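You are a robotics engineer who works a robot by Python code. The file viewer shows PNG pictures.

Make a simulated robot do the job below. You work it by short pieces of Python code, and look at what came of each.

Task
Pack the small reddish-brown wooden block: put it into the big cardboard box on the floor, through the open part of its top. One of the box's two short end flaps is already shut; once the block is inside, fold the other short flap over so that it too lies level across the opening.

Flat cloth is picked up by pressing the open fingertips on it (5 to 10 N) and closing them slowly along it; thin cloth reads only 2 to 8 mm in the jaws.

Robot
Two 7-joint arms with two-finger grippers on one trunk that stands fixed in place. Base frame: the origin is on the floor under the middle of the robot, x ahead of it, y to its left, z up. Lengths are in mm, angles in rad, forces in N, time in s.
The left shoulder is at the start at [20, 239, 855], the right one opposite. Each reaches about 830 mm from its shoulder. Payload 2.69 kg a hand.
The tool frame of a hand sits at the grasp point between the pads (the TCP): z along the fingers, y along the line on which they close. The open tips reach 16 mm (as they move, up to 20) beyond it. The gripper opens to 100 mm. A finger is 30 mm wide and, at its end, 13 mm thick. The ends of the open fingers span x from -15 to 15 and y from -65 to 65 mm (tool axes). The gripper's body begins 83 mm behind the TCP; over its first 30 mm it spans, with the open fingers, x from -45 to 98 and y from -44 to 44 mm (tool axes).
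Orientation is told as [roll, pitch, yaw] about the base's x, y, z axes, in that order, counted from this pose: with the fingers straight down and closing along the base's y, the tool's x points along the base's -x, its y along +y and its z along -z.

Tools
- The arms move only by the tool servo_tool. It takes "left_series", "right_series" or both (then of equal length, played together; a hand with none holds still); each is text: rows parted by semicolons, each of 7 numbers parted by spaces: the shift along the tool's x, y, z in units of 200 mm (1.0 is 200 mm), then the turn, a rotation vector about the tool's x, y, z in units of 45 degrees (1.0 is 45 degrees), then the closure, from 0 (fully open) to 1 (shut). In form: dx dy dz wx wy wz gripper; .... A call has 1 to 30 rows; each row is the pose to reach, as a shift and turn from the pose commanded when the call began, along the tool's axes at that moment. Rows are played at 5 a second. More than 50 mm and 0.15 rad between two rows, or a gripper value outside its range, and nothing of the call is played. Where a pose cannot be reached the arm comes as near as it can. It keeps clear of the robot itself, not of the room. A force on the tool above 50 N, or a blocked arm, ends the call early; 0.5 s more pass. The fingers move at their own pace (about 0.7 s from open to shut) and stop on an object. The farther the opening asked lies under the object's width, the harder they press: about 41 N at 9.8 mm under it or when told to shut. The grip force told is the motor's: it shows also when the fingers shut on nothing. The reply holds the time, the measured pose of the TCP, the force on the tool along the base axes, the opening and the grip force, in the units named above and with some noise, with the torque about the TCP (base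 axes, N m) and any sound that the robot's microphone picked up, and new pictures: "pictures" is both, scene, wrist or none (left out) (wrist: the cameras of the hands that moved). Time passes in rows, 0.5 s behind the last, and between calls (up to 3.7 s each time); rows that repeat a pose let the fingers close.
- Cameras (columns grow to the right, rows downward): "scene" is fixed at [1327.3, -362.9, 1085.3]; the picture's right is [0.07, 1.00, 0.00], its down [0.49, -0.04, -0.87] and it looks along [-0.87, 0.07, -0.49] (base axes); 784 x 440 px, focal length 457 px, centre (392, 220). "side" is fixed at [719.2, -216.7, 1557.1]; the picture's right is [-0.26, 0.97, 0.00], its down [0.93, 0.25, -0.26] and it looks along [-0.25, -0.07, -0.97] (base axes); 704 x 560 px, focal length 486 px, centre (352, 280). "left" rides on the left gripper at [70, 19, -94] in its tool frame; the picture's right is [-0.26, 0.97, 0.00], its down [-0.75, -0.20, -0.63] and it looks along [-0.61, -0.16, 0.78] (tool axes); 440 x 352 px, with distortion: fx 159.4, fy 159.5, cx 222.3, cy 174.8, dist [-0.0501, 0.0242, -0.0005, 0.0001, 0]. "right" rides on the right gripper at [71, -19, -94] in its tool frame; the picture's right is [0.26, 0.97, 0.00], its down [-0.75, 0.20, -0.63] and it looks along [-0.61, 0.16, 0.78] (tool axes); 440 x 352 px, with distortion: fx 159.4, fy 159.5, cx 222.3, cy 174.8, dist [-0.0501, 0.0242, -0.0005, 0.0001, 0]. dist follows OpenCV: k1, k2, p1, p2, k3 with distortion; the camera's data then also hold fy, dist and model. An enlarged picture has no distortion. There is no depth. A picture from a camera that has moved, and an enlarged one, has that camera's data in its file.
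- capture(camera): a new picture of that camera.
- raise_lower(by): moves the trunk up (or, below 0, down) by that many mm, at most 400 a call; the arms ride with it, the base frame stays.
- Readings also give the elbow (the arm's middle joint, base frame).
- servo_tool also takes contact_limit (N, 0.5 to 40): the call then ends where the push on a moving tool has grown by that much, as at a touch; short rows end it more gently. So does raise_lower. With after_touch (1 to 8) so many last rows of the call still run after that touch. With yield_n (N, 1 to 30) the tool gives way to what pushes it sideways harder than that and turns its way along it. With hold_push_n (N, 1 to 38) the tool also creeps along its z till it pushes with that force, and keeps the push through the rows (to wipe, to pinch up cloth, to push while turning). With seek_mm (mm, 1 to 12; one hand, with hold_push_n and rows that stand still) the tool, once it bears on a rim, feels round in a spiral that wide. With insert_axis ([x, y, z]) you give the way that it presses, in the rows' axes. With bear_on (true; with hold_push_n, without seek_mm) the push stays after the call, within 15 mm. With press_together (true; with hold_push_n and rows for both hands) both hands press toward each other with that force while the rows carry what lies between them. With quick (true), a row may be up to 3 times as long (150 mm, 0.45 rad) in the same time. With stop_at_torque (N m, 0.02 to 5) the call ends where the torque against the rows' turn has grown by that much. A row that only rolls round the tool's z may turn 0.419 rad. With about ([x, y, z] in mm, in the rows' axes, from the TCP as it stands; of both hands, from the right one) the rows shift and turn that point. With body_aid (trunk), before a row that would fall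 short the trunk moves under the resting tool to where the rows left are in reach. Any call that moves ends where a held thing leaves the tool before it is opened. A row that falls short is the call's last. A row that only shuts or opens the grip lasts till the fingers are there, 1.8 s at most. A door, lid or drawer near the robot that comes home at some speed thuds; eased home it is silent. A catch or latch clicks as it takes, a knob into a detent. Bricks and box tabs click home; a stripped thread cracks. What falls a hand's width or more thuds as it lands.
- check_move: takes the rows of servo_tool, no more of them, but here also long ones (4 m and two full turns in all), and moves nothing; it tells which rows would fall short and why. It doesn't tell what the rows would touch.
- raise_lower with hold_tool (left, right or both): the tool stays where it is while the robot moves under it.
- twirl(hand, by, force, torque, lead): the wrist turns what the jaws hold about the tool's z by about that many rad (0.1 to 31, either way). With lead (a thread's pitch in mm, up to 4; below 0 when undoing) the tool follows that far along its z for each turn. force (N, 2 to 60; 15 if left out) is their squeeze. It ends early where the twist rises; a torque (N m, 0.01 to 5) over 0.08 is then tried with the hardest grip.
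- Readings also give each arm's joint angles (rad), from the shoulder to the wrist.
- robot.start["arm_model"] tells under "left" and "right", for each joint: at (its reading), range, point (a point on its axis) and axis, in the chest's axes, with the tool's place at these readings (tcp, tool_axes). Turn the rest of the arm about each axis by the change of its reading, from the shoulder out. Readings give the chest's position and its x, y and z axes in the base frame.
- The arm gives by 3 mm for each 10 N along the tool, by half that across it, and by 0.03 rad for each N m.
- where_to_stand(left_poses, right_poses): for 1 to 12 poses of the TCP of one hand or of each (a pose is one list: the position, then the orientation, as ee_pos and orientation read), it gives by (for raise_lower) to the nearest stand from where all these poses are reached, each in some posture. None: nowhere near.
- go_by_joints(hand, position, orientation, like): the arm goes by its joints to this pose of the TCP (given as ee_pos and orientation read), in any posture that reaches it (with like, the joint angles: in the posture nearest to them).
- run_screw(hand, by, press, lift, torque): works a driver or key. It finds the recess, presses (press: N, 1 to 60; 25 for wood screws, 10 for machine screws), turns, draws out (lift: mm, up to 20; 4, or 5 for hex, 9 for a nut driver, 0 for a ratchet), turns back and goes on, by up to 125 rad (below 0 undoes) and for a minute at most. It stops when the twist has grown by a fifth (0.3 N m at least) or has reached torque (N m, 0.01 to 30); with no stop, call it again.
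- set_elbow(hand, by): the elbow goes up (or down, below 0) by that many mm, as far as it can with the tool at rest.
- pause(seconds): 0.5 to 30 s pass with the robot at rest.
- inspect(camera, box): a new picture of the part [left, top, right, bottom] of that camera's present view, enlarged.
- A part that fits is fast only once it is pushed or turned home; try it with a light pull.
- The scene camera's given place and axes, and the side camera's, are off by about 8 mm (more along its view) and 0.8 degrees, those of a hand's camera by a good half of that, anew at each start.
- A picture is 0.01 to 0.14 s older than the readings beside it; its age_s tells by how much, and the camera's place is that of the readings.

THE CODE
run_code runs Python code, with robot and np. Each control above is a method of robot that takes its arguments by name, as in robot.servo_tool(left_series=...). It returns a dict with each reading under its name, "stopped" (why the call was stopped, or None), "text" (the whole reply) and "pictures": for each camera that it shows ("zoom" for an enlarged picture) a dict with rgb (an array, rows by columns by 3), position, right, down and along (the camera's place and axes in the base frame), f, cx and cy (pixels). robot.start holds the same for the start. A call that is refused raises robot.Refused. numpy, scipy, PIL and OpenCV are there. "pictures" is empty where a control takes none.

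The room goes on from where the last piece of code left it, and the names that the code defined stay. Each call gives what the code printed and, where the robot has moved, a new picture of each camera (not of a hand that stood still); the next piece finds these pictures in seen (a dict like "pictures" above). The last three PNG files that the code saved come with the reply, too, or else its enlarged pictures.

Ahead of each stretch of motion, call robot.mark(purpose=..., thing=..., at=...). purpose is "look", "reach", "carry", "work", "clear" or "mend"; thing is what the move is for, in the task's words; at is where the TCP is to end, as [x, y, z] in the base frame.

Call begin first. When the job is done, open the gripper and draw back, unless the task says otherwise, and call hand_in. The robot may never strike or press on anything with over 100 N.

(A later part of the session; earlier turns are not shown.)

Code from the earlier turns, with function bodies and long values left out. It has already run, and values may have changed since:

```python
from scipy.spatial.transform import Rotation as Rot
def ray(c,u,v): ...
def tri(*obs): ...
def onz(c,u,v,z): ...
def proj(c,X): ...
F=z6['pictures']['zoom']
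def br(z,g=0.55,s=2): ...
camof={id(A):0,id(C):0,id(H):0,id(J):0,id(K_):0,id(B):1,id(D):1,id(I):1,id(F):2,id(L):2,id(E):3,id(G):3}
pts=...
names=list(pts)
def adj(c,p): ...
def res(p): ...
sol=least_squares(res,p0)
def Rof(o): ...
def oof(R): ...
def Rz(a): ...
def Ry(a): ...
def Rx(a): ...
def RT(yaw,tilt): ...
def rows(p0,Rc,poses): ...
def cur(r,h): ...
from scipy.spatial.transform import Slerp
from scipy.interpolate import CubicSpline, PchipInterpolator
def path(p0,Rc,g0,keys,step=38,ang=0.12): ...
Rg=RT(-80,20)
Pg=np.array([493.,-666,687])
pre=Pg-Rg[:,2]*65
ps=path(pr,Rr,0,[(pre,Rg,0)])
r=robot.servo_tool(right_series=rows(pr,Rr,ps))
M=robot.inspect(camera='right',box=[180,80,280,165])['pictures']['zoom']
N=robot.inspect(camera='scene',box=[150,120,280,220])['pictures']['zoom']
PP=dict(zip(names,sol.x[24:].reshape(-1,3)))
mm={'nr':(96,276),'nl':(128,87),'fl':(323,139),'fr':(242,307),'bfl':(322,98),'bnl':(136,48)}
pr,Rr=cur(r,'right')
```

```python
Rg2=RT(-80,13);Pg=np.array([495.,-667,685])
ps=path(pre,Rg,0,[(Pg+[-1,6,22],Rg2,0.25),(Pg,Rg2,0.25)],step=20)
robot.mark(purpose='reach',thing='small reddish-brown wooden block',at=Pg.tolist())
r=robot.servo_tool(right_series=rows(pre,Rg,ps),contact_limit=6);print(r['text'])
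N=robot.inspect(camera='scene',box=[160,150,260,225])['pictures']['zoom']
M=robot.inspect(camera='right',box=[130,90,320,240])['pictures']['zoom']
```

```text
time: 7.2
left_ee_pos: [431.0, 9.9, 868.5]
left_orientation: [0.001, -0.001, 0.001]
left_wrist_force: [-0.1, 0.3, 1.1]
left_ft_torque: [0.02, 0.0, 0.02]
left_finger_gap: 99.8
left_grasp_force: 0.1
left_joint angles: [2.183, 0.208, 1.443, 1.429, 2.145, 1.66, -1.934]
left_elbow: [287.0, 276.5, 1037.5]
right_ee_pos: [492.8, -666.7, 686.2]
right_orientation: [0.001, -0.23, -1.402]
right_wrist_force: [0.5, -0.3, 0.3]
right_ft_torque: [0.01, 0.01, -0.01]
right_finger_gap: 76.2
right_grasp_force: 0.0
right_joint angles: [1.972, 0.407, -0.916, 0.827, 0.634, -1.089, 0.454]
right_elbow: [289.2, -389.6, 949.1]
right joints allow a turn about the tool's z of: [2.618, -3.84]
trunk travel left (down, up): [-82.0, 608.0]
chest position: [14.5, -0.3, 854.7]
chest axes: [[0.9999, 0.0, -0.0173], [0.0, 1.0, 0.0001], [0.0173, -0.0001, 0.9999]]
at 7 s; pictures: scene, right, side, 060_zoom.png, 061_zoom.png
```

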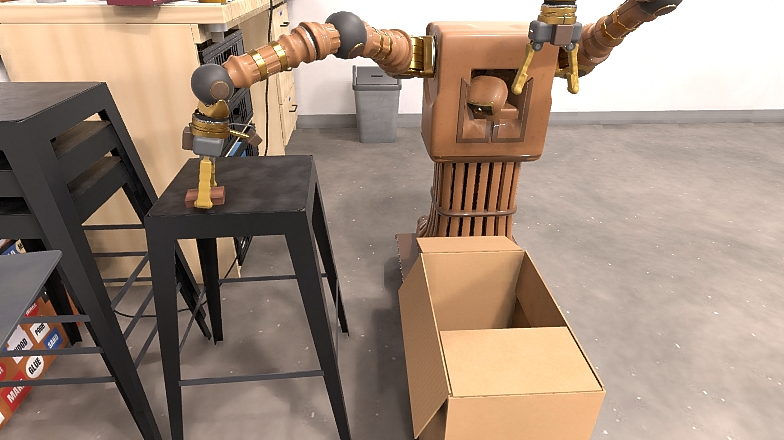

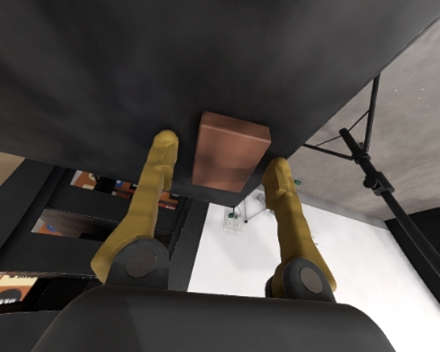

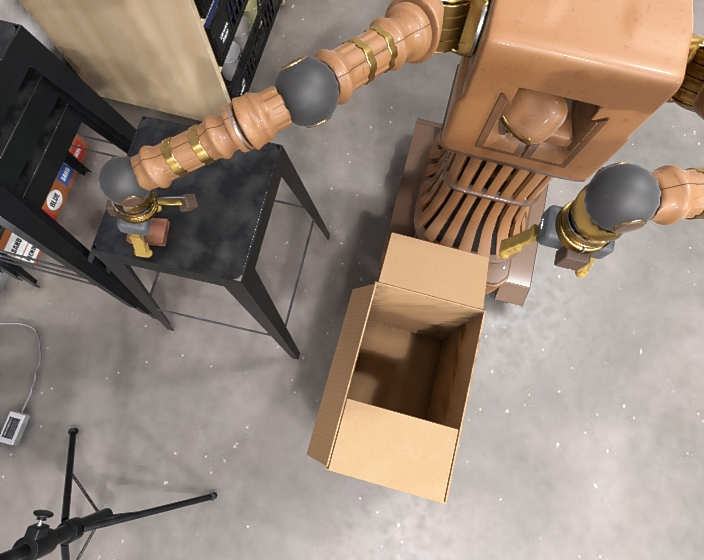

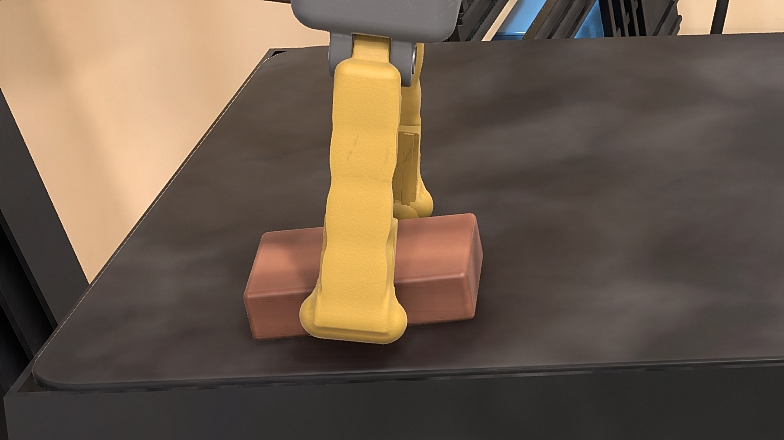

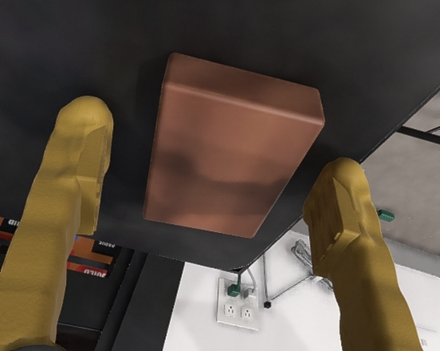

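```python
Pg2=Pg+[3,0.5,-2]
robot.mark(purpose='reach',thing='small reddish-brown wooden block',at=Pg2.tolist())
r=robot.servo_tool(right_series=rows(Pg,Rg2,[(Pg2,Rg2,0.4),(Pg2,Rg2,0.52),(Pg2,Rg2,0.65)]));print(r['text'])
N=robot.inspect(camera='scene',box=[160,150,260,225])['pictures']['zoom']
```

```text
time: 8.4
left_ee_pos: [431.0, 9.9, 868.5]
left_orientation: [0.001, -0.001, 0.001]
left_wrist_force: [0.1, -0.9, 0.2]
left_mean force: [0.11, -0.15, 0.04]
left_ft_torque: [0.01, -0.02, 0.01]
left_finger_gap: 99.8
left_grasp_force: 0.2
left_joint angles: [2.183, 0.208, 1.442, 1.428, 2.145, 1.66, -1.934]
left_elbow: [287.0, 276.5, 1037.5]
right_ee_pos: [497.4, -665.8, 685.2]
right_orientation: [-0.001, -0.224, -1.396]
right_wrist_force: [-0.4, -0.1, 0.2]
right_mean force: [0.17, -0.13, 0.56]
right_ft_torque: [0.0, -0.04, 0.03]
right_finger_gap: 50.1
right_grasp_force: 37.6
right_joint angles: [1.96, 0.41, -0.913, 0.803, 0.63, -1.103, 0.461]
right_elbow: [292.9, -388.1, 946.1]
right joints allow a turn about the tool's z of: [2.618, -3.84]
trunk travel left (down, up): [-82.0, 608.0]
chest position: [14.5, -0.3, 854.7]
chest axes: [[0.9998, 0.0, -0.0174], [0.0, 1.0, 0.0001], [0.0174, -0.0001, 0.9998]]
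at 8 s; pictures: scene, right, side, 064_zoom.png
```

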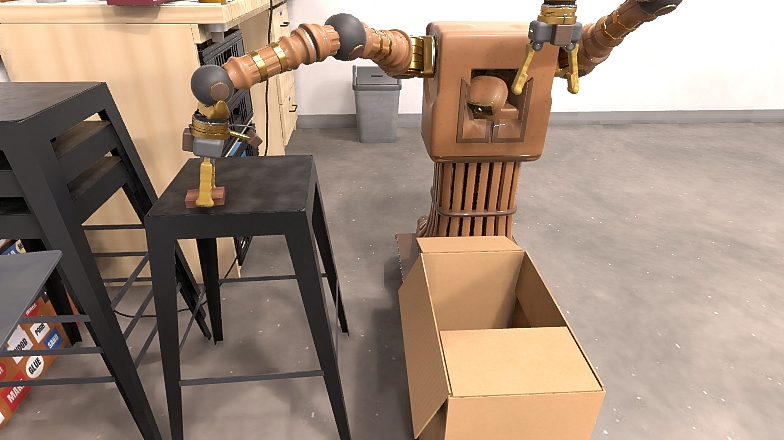

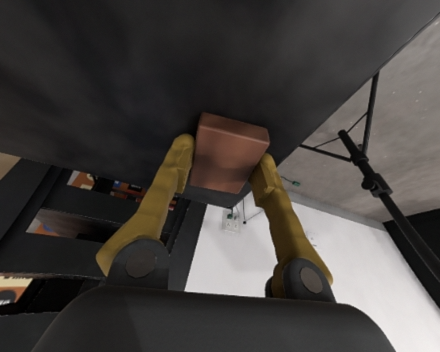

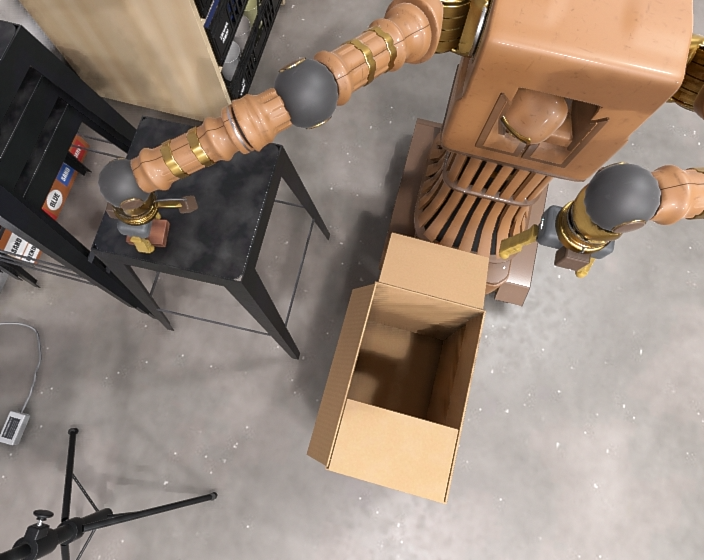

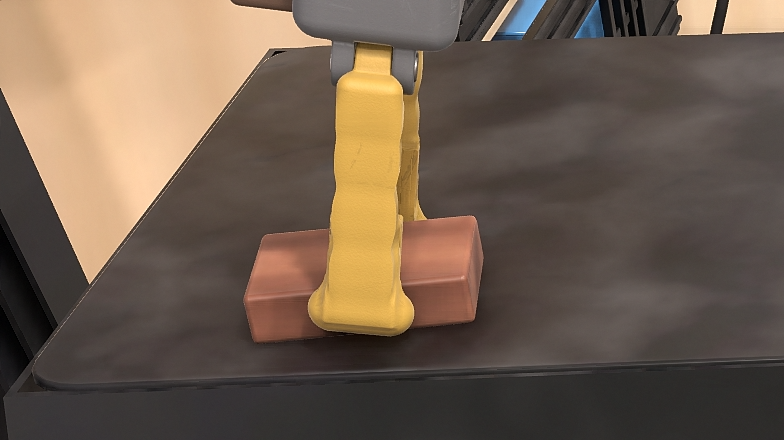

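```python
def path_n(p0,Rc,g0,keys,n):
    P=np.array([p0]+[k[0] for k in keys],float);Rs=Rot.from_matrix(np.array([Rc]+[k[1] for k in keys]));g=[g0]+[k[2] for k in keys]
    seg=[max(np.linalg.norm(P[i+1]-P[i])/38,(Rs[i].inv()*Rs[i+1]).magnitude()/.12,1e-3) for i in range(len(keys))]
    t=np.r_[0,np.cumsum(seg)]
    w=np.ones(n);w[0]=w[-1]=0.35;w[1]=w[-2]=0.7;s=np.minimum(np.cumsum(w)/w.sum()*t[-1],t[-1])
    f=PchipInterpolator(t,P);sl=Slerp(t,Rs)
    return [(f(x),sl(x).as_matrix(),float(np.interp(x,t,g))) for x in s]
pl,Rl=cur(r,'left')
Pb=np.array([538.,-148,530])
psr=path_n(Pg2,Rg2,.65,[([492,-640,745],Rg2,.65),([510,-400,745],Rg2,.65),([533,-175,630],Rg2,.65),(Pb,Rg2,.65)],22)
Rs_=RT(90,-72);Ps=np.array([315.,85,480])
psl=path_n(pl,Rl,0,[([385,110,700],RT(55,-30),.5),(Ps,Rs_,.95)],22)
print(robot.check_move(right_series=rows(Pg2,Rg2,psr),left_series=rows(pl,Rl,psl))['text'])
print(Rs_.round(2))
Hx,Hz=427.,479.
def arc(th,rad,off,y):
    a=np.radians(th);return np.array([Hx-rad*np.cos(a)-off*np.sin(a),y,Hz+rad*np.sin(a)-off*np.cos(a)])
up=np.array([0,0,82.])
test=psl[1::2]+[(arc(th,118,22,-25)+up,RT(90,np.interp(th,[0,180],[-72,-15])),.95) for th in range(-25,200,15)]
print(robot.check_move(left_series=rows(pl,Rl,test))['text'])
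test=psr[1::2]+[(np.array([538,-148,z])+up,Rg2,.65) for z in (400,350,320,300,280,260,240)]
print(robot.check_move(right_series=rows(Pg2,Rg2,test))['text'])
```

```text
every row is in reach
[[-0.   -1.   -0.  ]
 [-0.31  0.   -0.95]
 [ 0.95  0.   -0.31]]
every row is in reach
every row is in reach
at 8 s; pictures: scene, side
```

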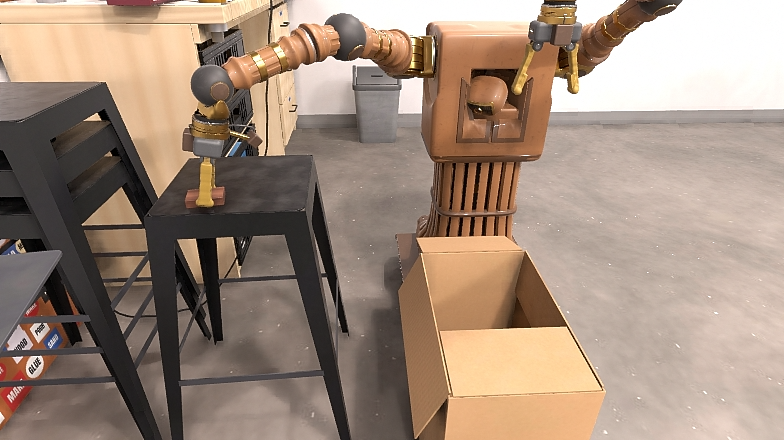

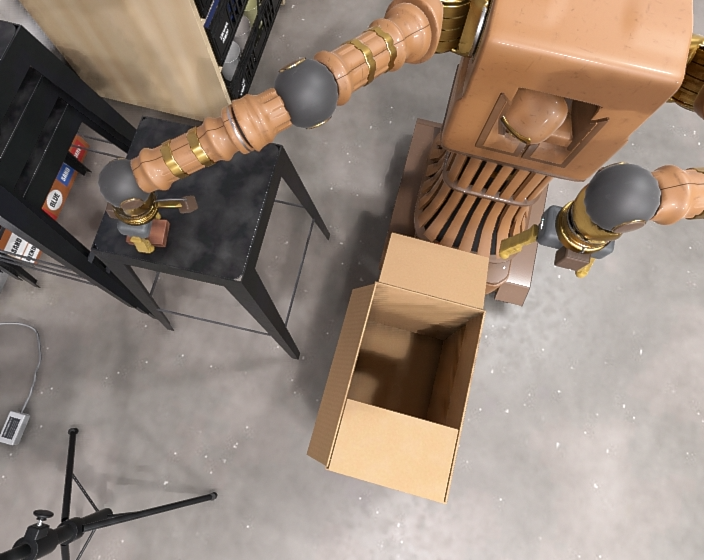

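```python
robot.mark(purpose='carry',thing='small reddish-brown wooden block',at=Pb.tolist())
r=robot.servo_tool(right_series=rows(Pg2,Rg2,psr),left_series=rows(pl,Rl,psl));print(r['text'])
```

```text
time: 14.9
left_ee_pos: [313.1, 85.6, 479.3]
left_orientation: [-0.007, 1.253, 1.565]
left_wrist_force: [-0.4, 0.2, -0.3]
left_ft_torque: [0.01, 0.0, -0.04]
left_finger_gap: 4.5
left_grasp_force: 0.1
left_joint angles: [0.696, 0.981, 1.639, 1.861, 2.613, 0.51, -1.97]
left_elbow: [151.1, 492.0, 699.7]
right_ee_pos: [538.7, -146.3, 532.4]
right_orientation: [0.004, -0.227, -1.399]
right_wrist_force: [-0.1, 0.5, -0.2]
right_ft_torque: [0.0, 0.01, 0.02]
right_finger_gap: 50.1
right_grasp_force: 36.9
right_joint angles: [1.995, -0.283, 0.063, 1.309, -0.276, -0.695, 1.899]
right_elbow: [317.0, -145.8, 957.6]
left joints allow a turn about the tool's z of: [1.396, -5.061]
right joints allow a turn about the tool's z of: [0.349, -5.236]
trunk travel left (down, up): [-82.0, 608.0]
chest position: [14.5, -0.2, 855.1]
chest axes: [[0.9999, -0.0001, -0.0173], [0.0001, 1.0, 0.0], [0.0173, 0.0, 0.9999]]
at 15 s; pictures: scene, right, left, side
```

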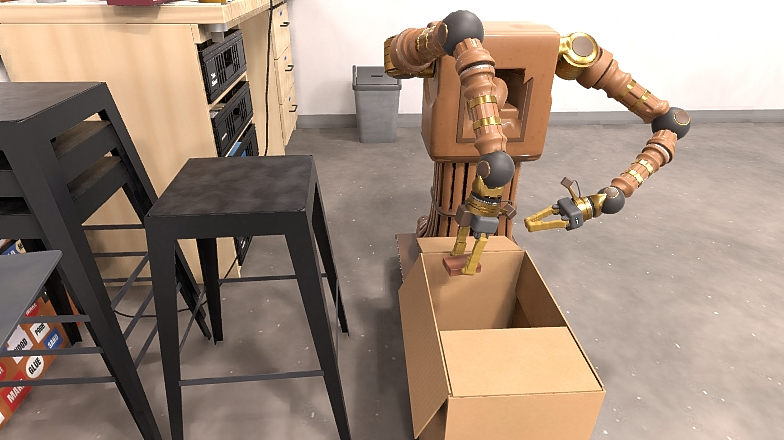

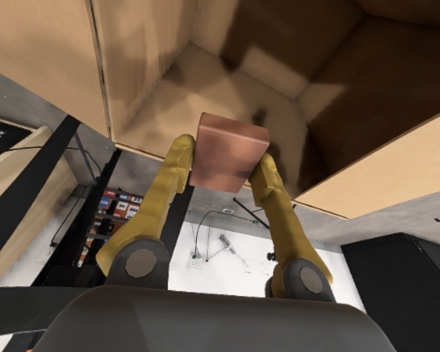

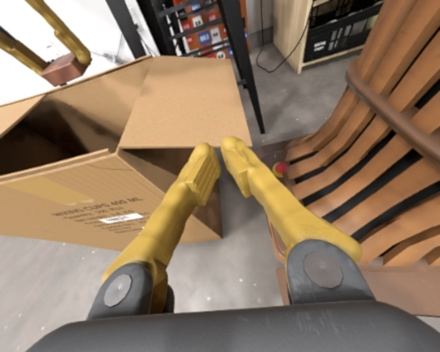

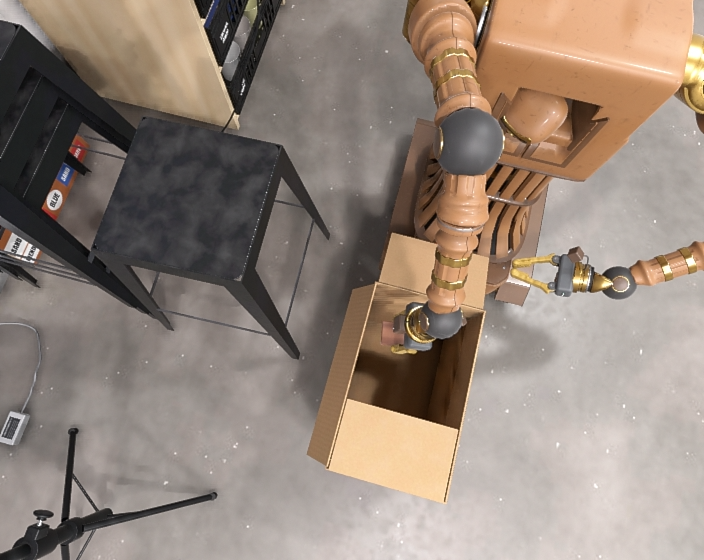

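```python
c=seen['right']
for uv in[(113,141),(297,199),(93,0),(350,219)]:print(onz(c,*uv,479))
print('cam',c['position'])
c2=seen['left']
print(tri((c2,251,145),(F,256,14)),tri((c2,231,59),(F,107,70)),tri((c2,117,150),(F,285,131)),tri((c2,152,56),(F,143,175),(c,113,141)))
pr,Rr=cur(r,'right');W=pr-205*Rr[:,2];El=np.array(r['right_elbow']);Sh=np.array([20,-239,855.])
a,b=np.linalg.norm(El-Sh),np.linalg.norm(W-El);print(W,a,b)
Sh[2]=773
for x in(525,538,550):
  for z in(320,300,280,265,250):
    W=np.array([x,-148,z])-205*Rg2[:,2];d=np.linalg.norm(W-Sh);u=(W-Sh)/d;v=np.array([0,0,1.])-u[2]*u;v/=np.linalg.norm(v)
    l=(a*a-b*b+d*d)/2/d;E_=Sh+u*l+v*np.sqrt(max(a*a-l*l,0))
    f=(W-E_)[[0,2]];q=np.array([430,482])-E_[[0,2]]
    print(x,z,round(d),E_.round(),round(abs(f[0]*q[1]-f[1]*q[0])/np.linalg.norm(f)))
N=robot.inspect(camera='scene',box=[400,90,580,300])['pictures']['zoom']
```

```text
[ 432.9 -217.5  479. ]
[ 694.1 -213.8  479. ]
[ 433.3 -103.1  479. ]
[ 834.  -221.2  479. ]
cam [503.6 -61.  609. ]
(array([284. ,  24. , 430.8]), [0.5, 0.5]) (array([ 281.2, -219.3,  429.1]), [0.2, 0.2]) (array([425.5,  30.3, 478.9]), [0.2, 0.2]) (array([ 429.6, -225.6,  475.4]), [3.4, 4.1, 2.4])
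[ 530.00500673 -100.98332742  732.13932081] 327.7529557456347 313.38823349674834
525 320 574 [ 336. -152.  771.] 93
525 300 583 [ 335. -152.  750.] 81
525 280 593 [ 333. -153.  728.] 69
525 265 601 [ 330. -154.  711.] 59
525 250 608 [ 327. -155.  693.] 49
538 320 586 [ 336. -154.  761.] 102
538 300 594 [ 335. -155.  739.] 89
538 280 604 [ 332. -156.  717.] 75
538 265 611 [ 328. -157.  698.] 64
538 250 619 [ 323. -158.  679.] 53
550 320 596 [ 336. -156.  750.] 109
550 300 605 [ 334. -157.  728.] 95
550 280 614 [ 330. -158.  704.] 80
550 265 621 [ 325. -159.  684.] 67
550 250 629 [ 318. -161.  661.] 53
at 15 s; pictures: 072_zoom.png
```

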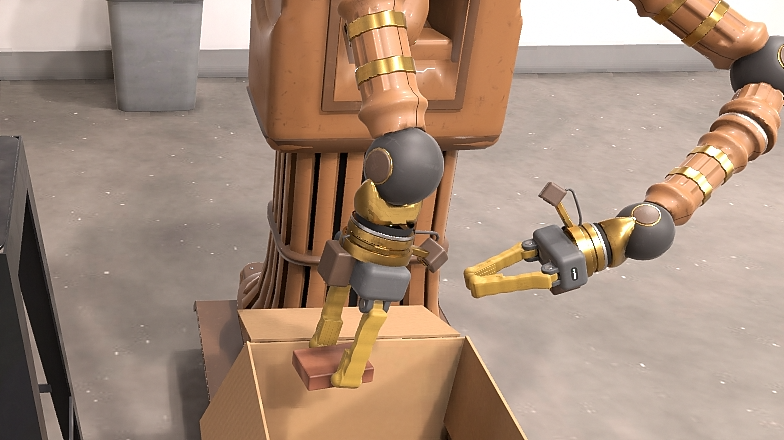

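```python
Pd=np.array([541.,-145,268])
robot.mark(purpose='carry',thing='small reddish-brown wooden block',at=Pd.tolist())
r=robot.raise_lower(by=-82);print(r['text'])
dz=r['chest position'][2]-855.
Pb2=Pb+[0,0,dz]
ps=path_n(Pb2,Rg2,.65,[(Pd,Rg2,.65)],9)
ck=robot.check_move(right_series=rows(Pb2,Rg2,ps))['text'];print(ck)
if r['stopped'] is None and 'every row' in ck:
    r=robot.servo_tool(right_series=rows(Pb2,Rg2,ps));print(r['text'])
N=robot.inspect(camera='scene',box=[400,150,580,340])['pictures']['zoom']
```

```text
time: 16.4
left_ee_pos: [312.9, 86.9, 398.6]
left_orientation: [-0.006, 1.253, 1.564]
left_wrist_force: [-0.2, -0.2, 0.6]
left_ft_torque: [-0.03, -0.04, 0.0]
left_finger_gap: 4.5
left_grasp_force: 0.0
left_joint angles: [0.689, 0.979, 1.651, 1.855, 2.604, 0.517, -1.962]
left_elbow: [152.1, 490.7, 618.1]
right_ee_pos: [539.2, -147.0, 450.8]
right_orientation: [0.004, -0.227, -1.399]
right_wrist_force: [0.6, 0.2, -0.7]
right_ft_torque: [0.0, 0.0, 0.0]
right_finger_gap: 50.1
right_grasp_force: 37.0
right_joint angles: [1.991, -0.279, 0.066, 1.3, -0.283, -0.702, 1.901]
right_elbow: [312.2, -149.4, 872.2]
trunk travel left (down, up): [0.0, 690.0]
chest position: [14.0, 0.7, 773.8]
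chest axes: [[0.9999, -0.0001, -0.0172], [0.0001, 1.0, 0.0], [0.0172, 0.0, 0.9999]]
every row is in reach
time: 19.5
left_ee_pos: [313.5, 85.5, 398.8]
left_orientation: [-0.006, 1.251, 1.564]
left_wrist_force: [-0.2, -0.5, -0.9]
left_ft_torque: [0.02, -0.01, 0.01]
left_finger_gap: 4.5
left_grasp_force: 0.0
left_joint angles: [0.688, 0.977, 1.653, 1.854, 2.602, 0.517, -1.963]
left_elbow: [154.4, 490.9, 616.2]
right_ee_pos: [541.8, -143.3, 268.8]
right_orientation: [-0.002, -0.228, -1.401]
right_wrist_force: [0.0, 0.2, -1.1]
right_ft_torque: [0.01, 0.05, -0.02]
right_finger_gap: 50.1
right_grasp_force: 37.0
right_joint angles: [1.386, -0.281, -0.087, 0.698, -0.3, -0.73, 1.922]
right_elbow: [319.2, -151.5, 688.7]
right joints allow a turn about the tool's z of: [1.047, -5.061]
trunk travel left (down, up): [0.0, 690.0]
chest position: [14.1, 0.7, 774.1]
chest axes: [[0.9999, -0.0001, -0.0173], [0.0001, 1.0, -0.0001], [0.0173, 0.0001, 0.9999]]
at 19 s; pictures: scene, right, left, side, 076_zoom.png
```

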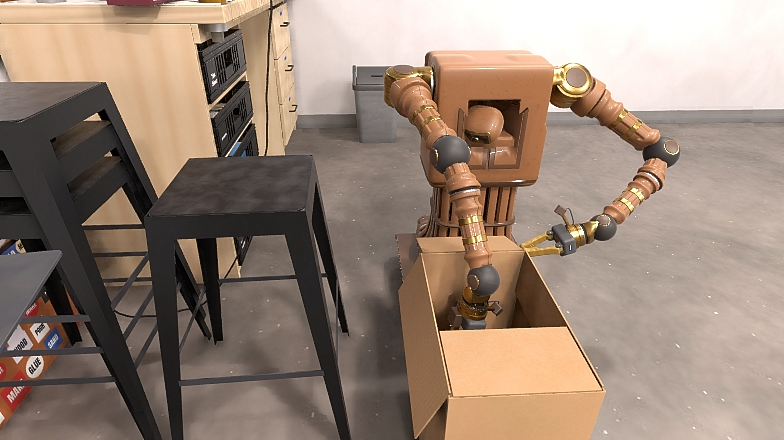

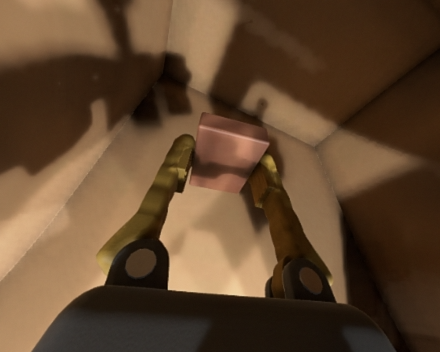

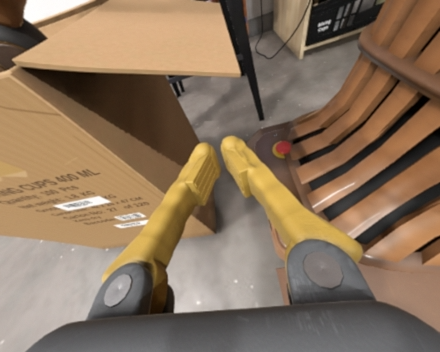

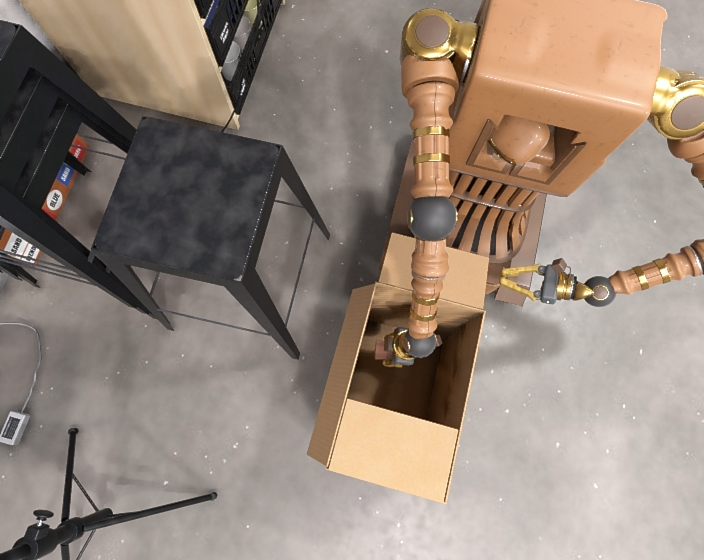

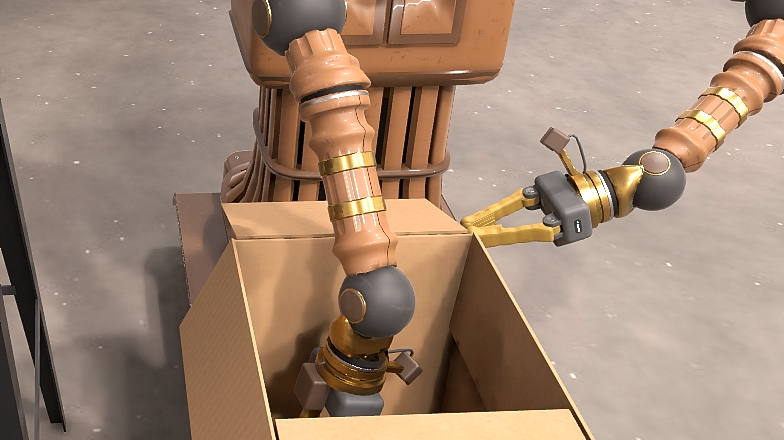

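```python
robot.mark(purpose='clear',thing='small reddish-brown wooden block',at=Pd.tolist())
r=robot.servo_tool(right_series=rows(Pd,Rg2,[(Pd,Rg2,.2)]));print(r['text'])
N=robot.inspect(camera='side',box=[320,270,500,430])['pictures']['zoom']
```

```text
time: 20.0
left_ee_pos: [313.5, 85.5, 398.8]
left_orientation: [-0.006, 1.251, 1.564]
left_wrist_force: [-1.0, 0.8, -0.5]
left_mean force: [-0.04, 0.18, -0.1]
left_ft_torque: [0.01, 0.01, -0.03]
left_finger_gap: 4.5
left_grasp_force: 0.0
left_joint angles: [0.688, 0.977, 1.653, 1.854, 2.604, 0.517, -1.963]
left_elbow: [154.4, 490.9, 616.2]
right_ee_pos: [541.7, -143.3, 268.8]
right_orientation: [-0.004, -0.228, -1.401]
right_wrist_force: [0.3, -1.7, -0.3]
right_mean force: [0.16, 0.19, -0.23]
right_ft_torque: [0.01, -0.02, 0.01]
right_finger_gap: 80.4
right_grasp_force: 0.1
right_joint angles: [1.384, -0.281, -0.086, 0.693, -0.298, -0.735, 1.92]
right_elbow: [319.2, -151.5, 688.7]
right joints allow a turn about the tool's z of: [1.047, -5.061]
trunk travel left (down, up): [0.0, 690.0]
chest position: [14.1, 0.7, 774.1]
chest axes: [[0.9999, -0.0001, -0.0173], [0.0001, 1.0, -0.0001], [0.0173, 0.0001, 0.9999]]
heard: thud
at 20 s; pictures: scene, right, side, 079_zoom.png
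```

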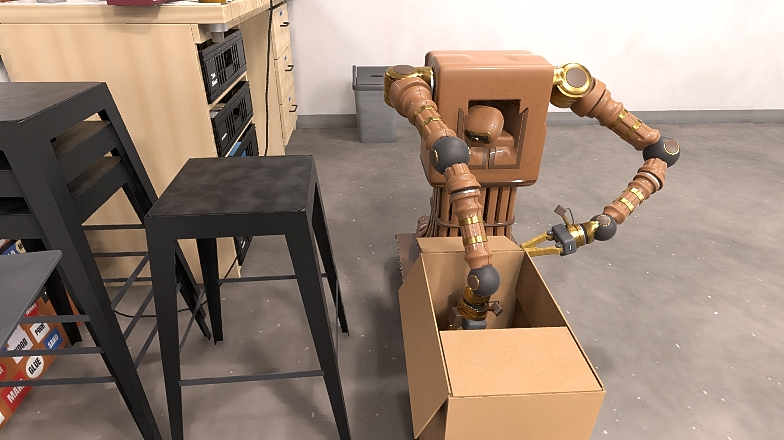

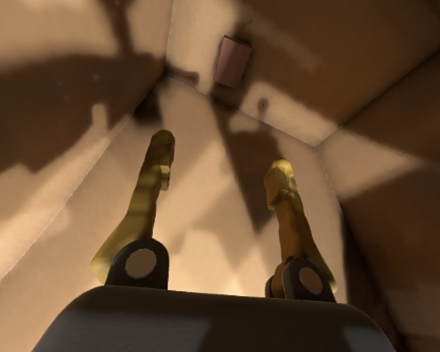

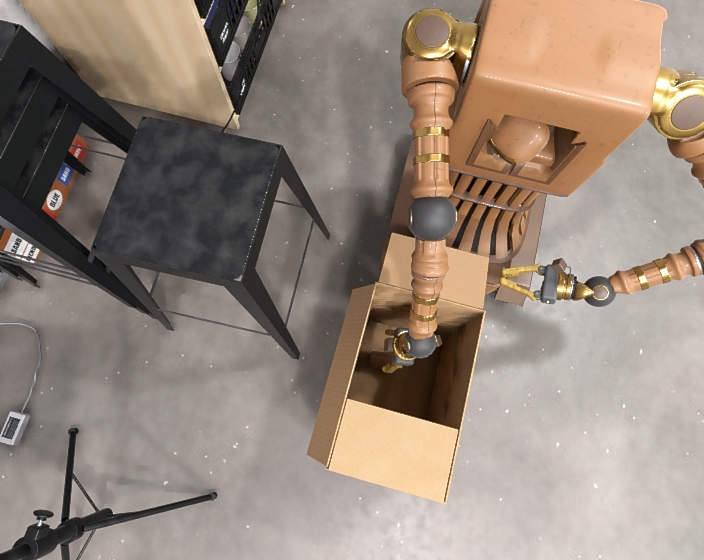

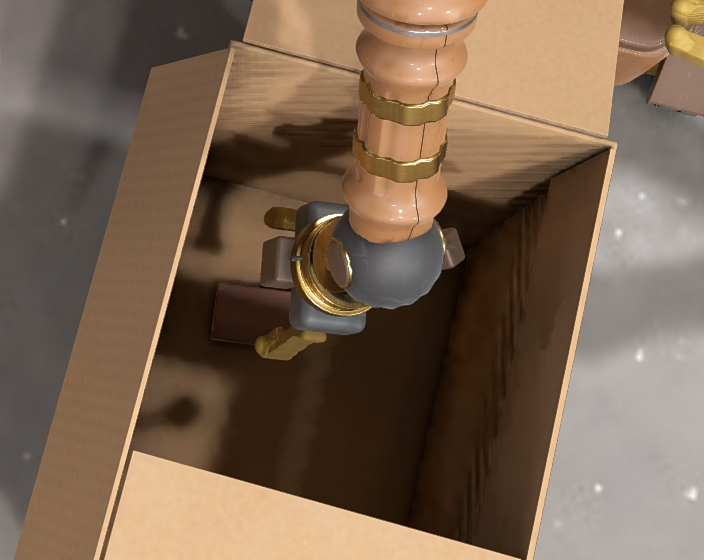

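```python
Pr=np.array([490.,-345,725])
psr=path_n(Pd,Rg2,.2,[([540,-147,540],Rg2,.1),([525,-215,665],Rg2,0),(Pr,Rg2,0)],16)
Pl0=Ps+[0,0,dz];Pl1=np.array([330.,-20,388])
psl=path_n(Pl0,Rs_,.95,[(Pl1,Rs_,.95)],16)
ck=robot.check_move(right_series=rows(Pd,Rg2,psr),left_series=rows(Pl0,Rs_,psl))['text'];print(ck)
robot.mark(purpose='clear',thing='small reddish-brown wooden block',at=Pr.tolist())
if 'every row' in ck:
    r=robot.servo_tool(right_series=rows(Pd,Rg2,psr),left_series=rows(Pl0,Rs_,psl));print(r['text'])
```

```text
every row is in reach
time: 24.0
left_ee_pos: [327.6, -17.1, 387.1]
left_orientation: [-0.001, 1.255, 1.572]
left_wrist_force: [0.0, 1.0, 0.1]
left_ft_torque: [0.05, 0.01, 0.0]
left_finger_gap: 4.5
left_grasp_force: 0.0
left_joint angles: [0.756, 0.693, 1.576, 1.759, 2.45, 0.344, -1.765]
left_elbow: [203.4, 422.7, 581.3]
right_ee_pos: [488.6, -345.2, 726.3]
right_orientation: [0.005, -0.228, -1.399]
right_wrist_force: [0.4, -1.0, 0.5]
right_ft_torque: [0.01, -0.01, 0.01]
right_finger_gap: 99.9
right_grasp_force: 0.0
right_joint angles: [2.683, 0.141, -0.038, 1.592, -0.382, -1.033, 1.491]
right_elbow: [187.5, -285.0, 1046.3]
left joints allow a turn about the tool's z of: [1.571, -5.061]
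right joints allow a turn about the tool's z of: [2.094, -4.887]
trunk travel left (down, up): [0.0, 690.0]
chest position: [14.0, 0.7, 773.8]
chest axes: [[0.9999, 0.0, -0.0172], [0.0, 1.0, 0.0], [0.0172, 0.0, 0.9999]]
at 24 s; pictures: scene, right, left, side
```

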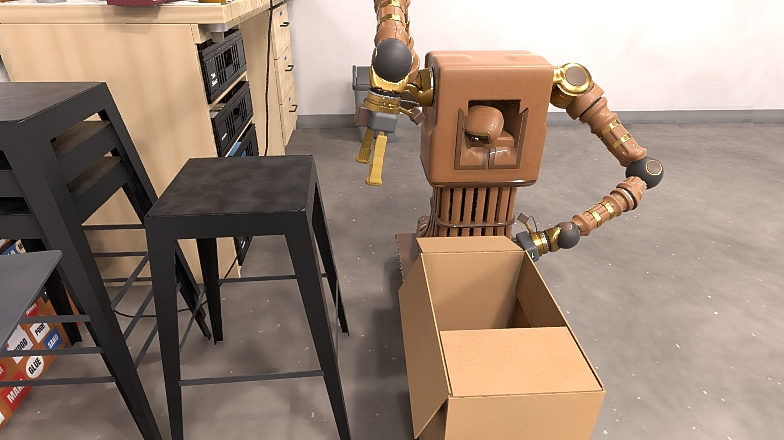

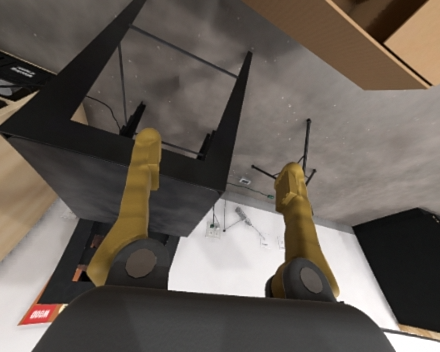

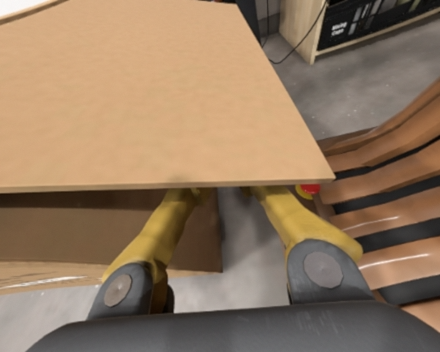

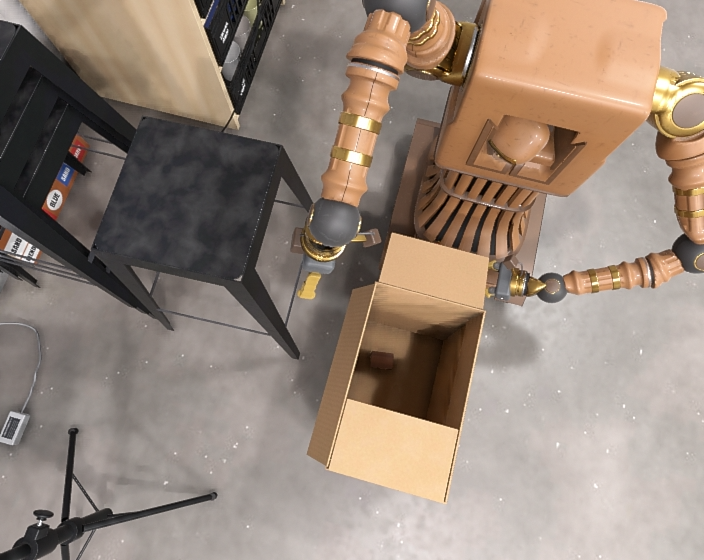

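```python
def pol(phi):
    rad=np.interp(phi,[-43,0,60,120,170],[133,116,110,112,115]);t=np.interp(phi,[-43,0,60,120,170],[72,70,54,32,15]);y=np.interp(phi,[0,60,170],[-20,-22,-50])
    a=np.radians(phi);return (np.array([Hx-rad*np.cos(a),y,Hz+rad*np.sin(a)]),RT(90,-t),.95)
ps=[pol(p) for p in np.linspace(-43,85,19)[1:]]
ck=robot.check_move(left_series=rows(Pl1,Rs_,ps+[pol(p) for p in range(95,190,10)]))['text'];print(ck)
robot.mark(purpose='work',thing='open short flap of the cardboard box',at=ps[-1][0].tolist())
if 'every row' in ck:
    r=robot.servo_tool(left_series=rows(Pl1,Rs_,ps));print(r['text']);cl=ps[-1]
```

```text
every row is in reach
time: 28.2
left_ee_pos: [414.2, -27.6, 589.6]
left_orientation: [0.001, 0.783, 1.57]
left_wrist_force: [-0.5, -0.9, 0.7]
left_ft_torque: [-0.01, 0.0, -0.02]
left_finger_gap: 4.5
left_grasp_force: 0.1
left_joint angles: [1.993, 0.464, 0.948, 1.929, 2.396, 0.349, -0.773]
left_elbow: [301.9, 364.4, 880.6]
right_ee_pos: [489.0, -345.1, 726.4]
right_orientation: [0.005, -0.228, -1.401]
right_wrist_force: [-0.4, 0.1, 0.0]
right_ft_torque: [0.04, 0.01, -0.01]
right_finger_gap: 99.9
right_grasp_force: 0.1
right_joint angles: [2.683, 0.14, -0.038, 1.59, -0.382, -1.035, 1.491]
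right_elbow: [190.2, -282.4, 1045.8]
left joints allow a turn about the tool's z of: [2.618, -4.189]
trunk travel left (down, up): [0.0, 690.0]
chest position: [14.1, 0.7, 773.5]
chest axes: [[0.9999, 0.0, -0.0173], [0.0, 1.0, 0.0], [0.0173, 0.0, 0.9999]]
at 28 s; pictures: scene, left, side
```

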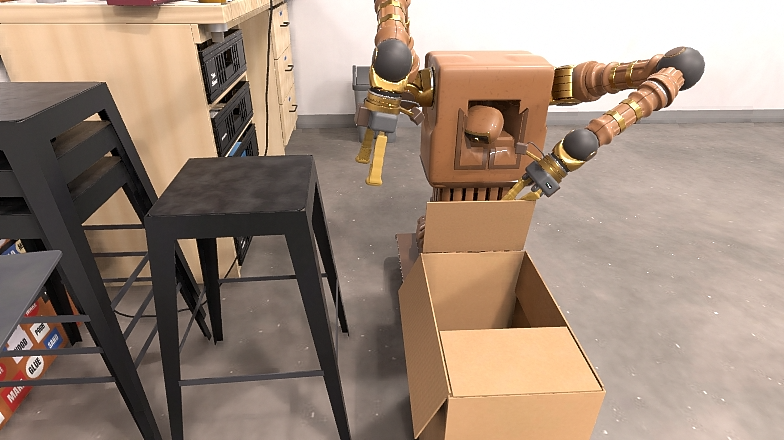

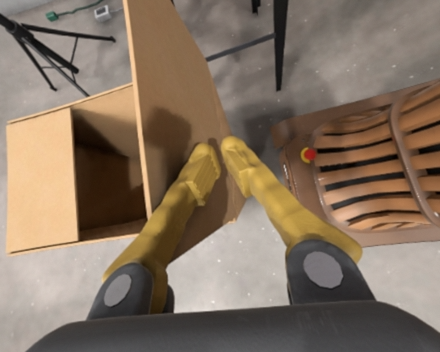

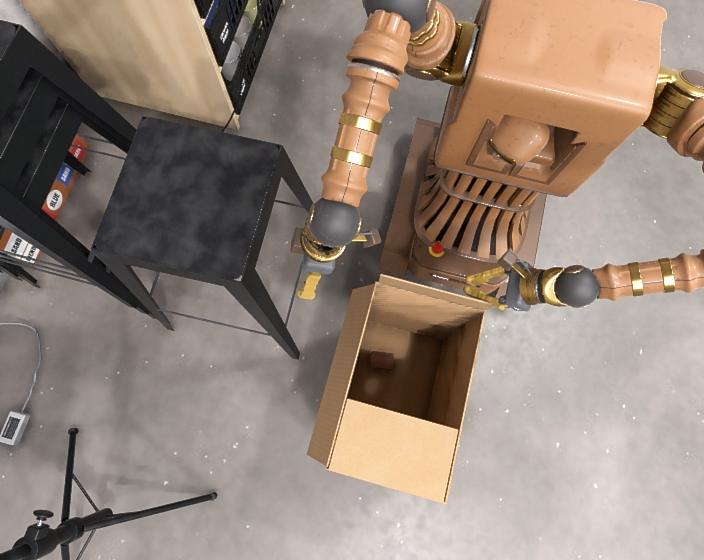

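```python
ps=[pol(p) for p in [90,97,105,113,121,129,137,145,152,158,163,167,169.5]]
robot.mark(purpose='work',thing='open short flap of the cardboard box',at=ps[-1][0].tolist())
r=robot.servo_tool(left_series=rows(cl[0],cl[1],ps));print(r['text']);cl=ps[-1]
N=robot.inspect(camera='scene',box=[400,220,600,350])['pictures']['zoom']
O=robot.inspect(camera='side',box=[320,260,510,430])['pictures']['zoom']
```

```text
time: 31.3
left_ee_pos: [538.2, -49.1, 499.9]
left_orientation: [0.002, 0.268, 1.565]
left_wrist_force: [0.4, -0.4, 0.5]
left_ft_torque: [0.03, 0.02, 0.0]
left_finger_gap: 4.5
left_grasp_force: 0.1
left_joint angles: [1.803, -0.049, 0.86, 1.073, 2.381, 0.892, -0.803]
left_elbow: [339.4, 198.9, 830.4]
right_ee_pos: [489.1, -345.1, 726.5]
right_orientation: [0.005, -0.228, -1.401]
right_wrist_force: [-0.4, 1.0, 0.2]
right_ft_torque: [-0.01, 0.01, 0.03]
right_finger_gap: 99.9
right_grasp_force: 0.1
right_joint angles: [2.683, 0.14, -0.037, 1.588, -0.382, -1.037, 1.491]
right_elbow: [190.2, -282.4, 1045.8]
left joints allow a turn about the tool's z of: [2.269, -4.014]
trunk travel left (down, up): [0.0, 690.0]
chest position: [15.0, -0.0, 772.3]
chest axes: [[0.9998, 0.0, -0.0174], [0.0, 1.0, 0.0], [0.0174, 0.0, 0.9998]]
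at 31 s; pictures: scene, left, side, 088_zoom.png, 089_zoom.png
```

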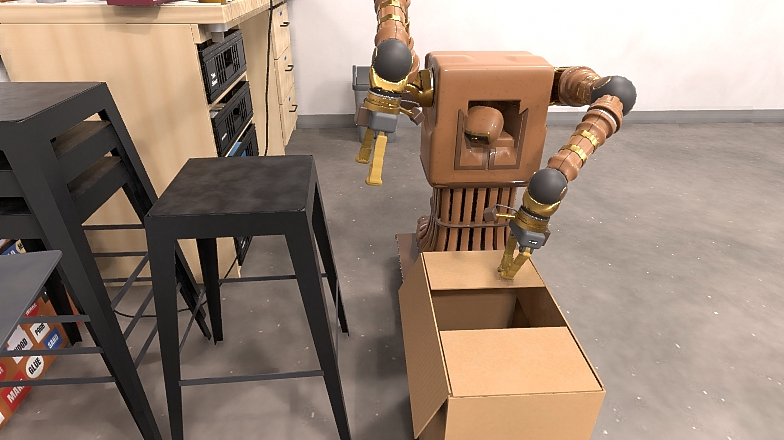

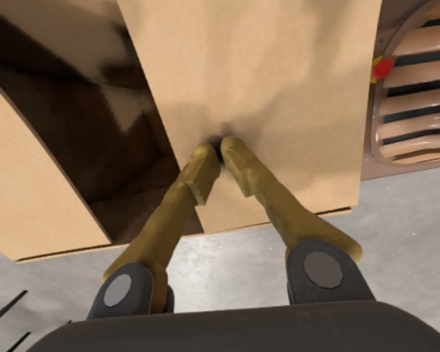

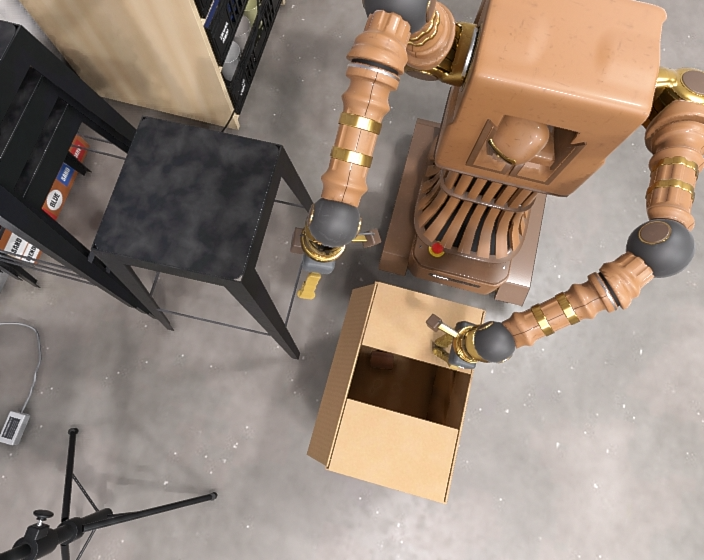

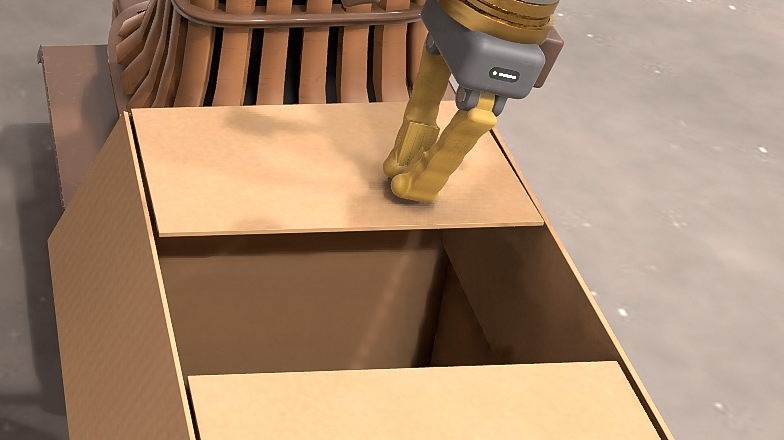

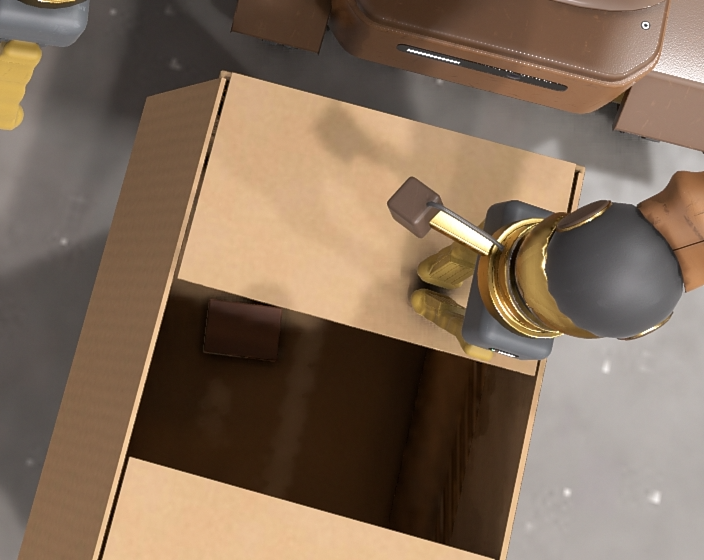

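```python
camof[id(N)]=0;camof[id(O)]=1
Na,Oa=adj(N,sol.x),adj(O,sol.x)
print(tri((Na,159,233),(Oa,178,278)),tri((Na,544,222),(Oa,536,376)),tri((Na,188,376),(Oa,129,457)))
Pu=cl[0]+[0,0,55]
ps=path_n(cl[0],cl[1],.95,[(Pu,cl[1],.95)],5)
robot.mark(purpose='clear',thing='open short flap of the cardboard box',at=Pu.tolist())
r=robot.servo_tool(left_series=rows(cl[0],cl[1],ps));print(r['text']);cl=ps[-1]
N=robot.inspect(camera='scene',box=[400,220,600,350])['pictures']['zoom']
O=robot.inspect(camera='side',box=[320,260,510,430])['pictures']['zoom']
```

```text
(array([ 575. , -221.4,  485.2]), [0.9, 0.9]) (array([577.3,  22.1, 484.8]), [1.1, 1.1]) (array([ 695.3, -222.8,  480.4]), [0.4, 0.4])
time: 33.3
left_ee_pos: [537.7, -49.8, 554.7]
left_orientation: [0.002, 0.268, 1.564]
left_wrist_force: [-0.2, -0.6, 0.2]
left_ft_torque: [0.02, -0.01, -0.02]
left_finger_gap: 4.5
left_grasp_force: 0.1
left_joint angles: [1.902, -0.017, 0.911, 1.121, 2.395, 0.965, -0.777]
left_elbow: [331.2, 209.6, 859.5]
right_ee_pos: [489.1, -345.1, 726.5]
right_orientation: [0.005, -0.228, -1.401]
right_wrist_force: [0.0, -0.4, 0.1]
right_ft_torque: [-0.02, -0.01, 0.01]
right_finger_gap: 99.9
right_grasp_force: 0.1
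right_joint angles: [2.683, 0.14, -0.037, 1.588, -0.382, -1.037, 1.491]
right_elbow: [190.2, -282.4, 1045.8]
left joints allow a turn about the tool's z of: [2.269, -4.014]
trunk travel left (down, up): [0.0, 690.0]
chest position: [15.0, -0.0, 772.3]
chest axes: [[0.9998, 0.0, -0.0173], [0.0, 1.0, 0.0], [0.0173, 0.0, 0.9998]]
at 33 s; pictures: scene, left, side, 092_zoom.png, 093_zoom.png
```

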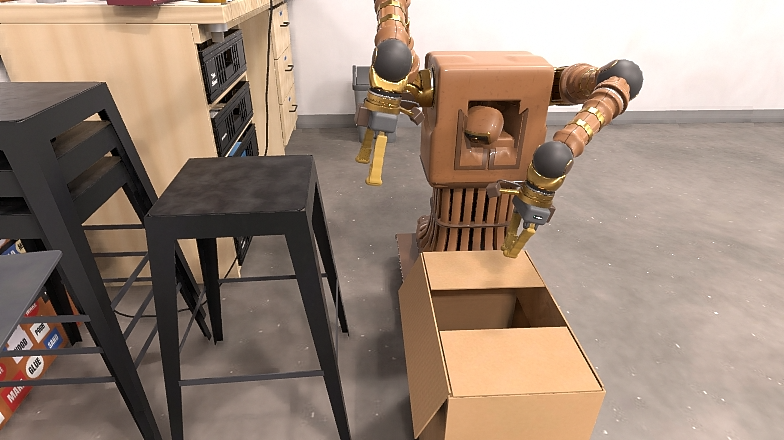

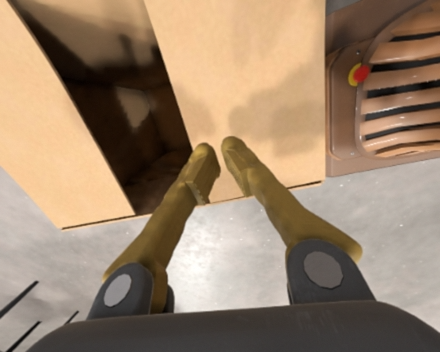

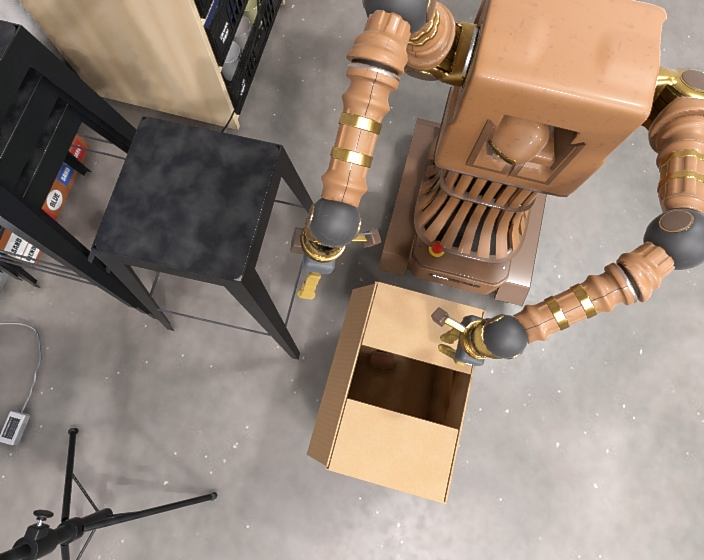

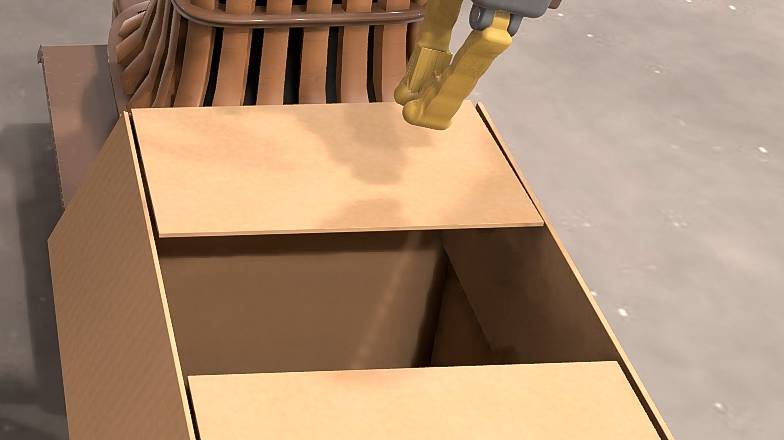

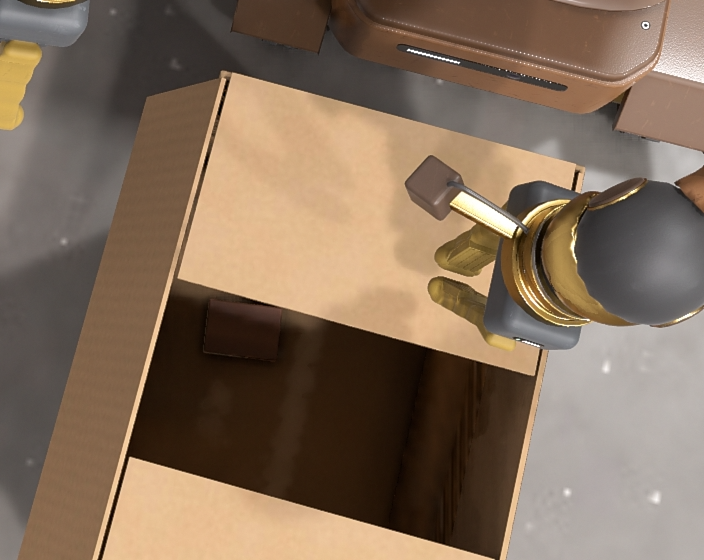

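```python
camof[id(N)]=0;camof[id(O)]=1
Na,Oa=adj(N,sol.x),adj(O,sol.x)
for h,e in[(((132,109),(232,73)),((159,234),(178,278))),(((471,101),(576,165)),((543,222),(535,376)))]:
    a=tri((Na,*h[0]),(Oa,*h[1]))[0];b=tri((Na,*e[0]),(Oa,*e[1]))[0];print(a,b,np.degrees(np.arctan2(b[2]-a[2],b[0]-a[0])))
```

```text
[ 427.2 -219.7  478.9] [ 574.9 -221.3  484.4] 2.132574491266875
[430.1  23.3 478.7] [577.5  21.4 485. ] 2.44738026693807
at 33 s; pictures: none, as the robot has not moved
```

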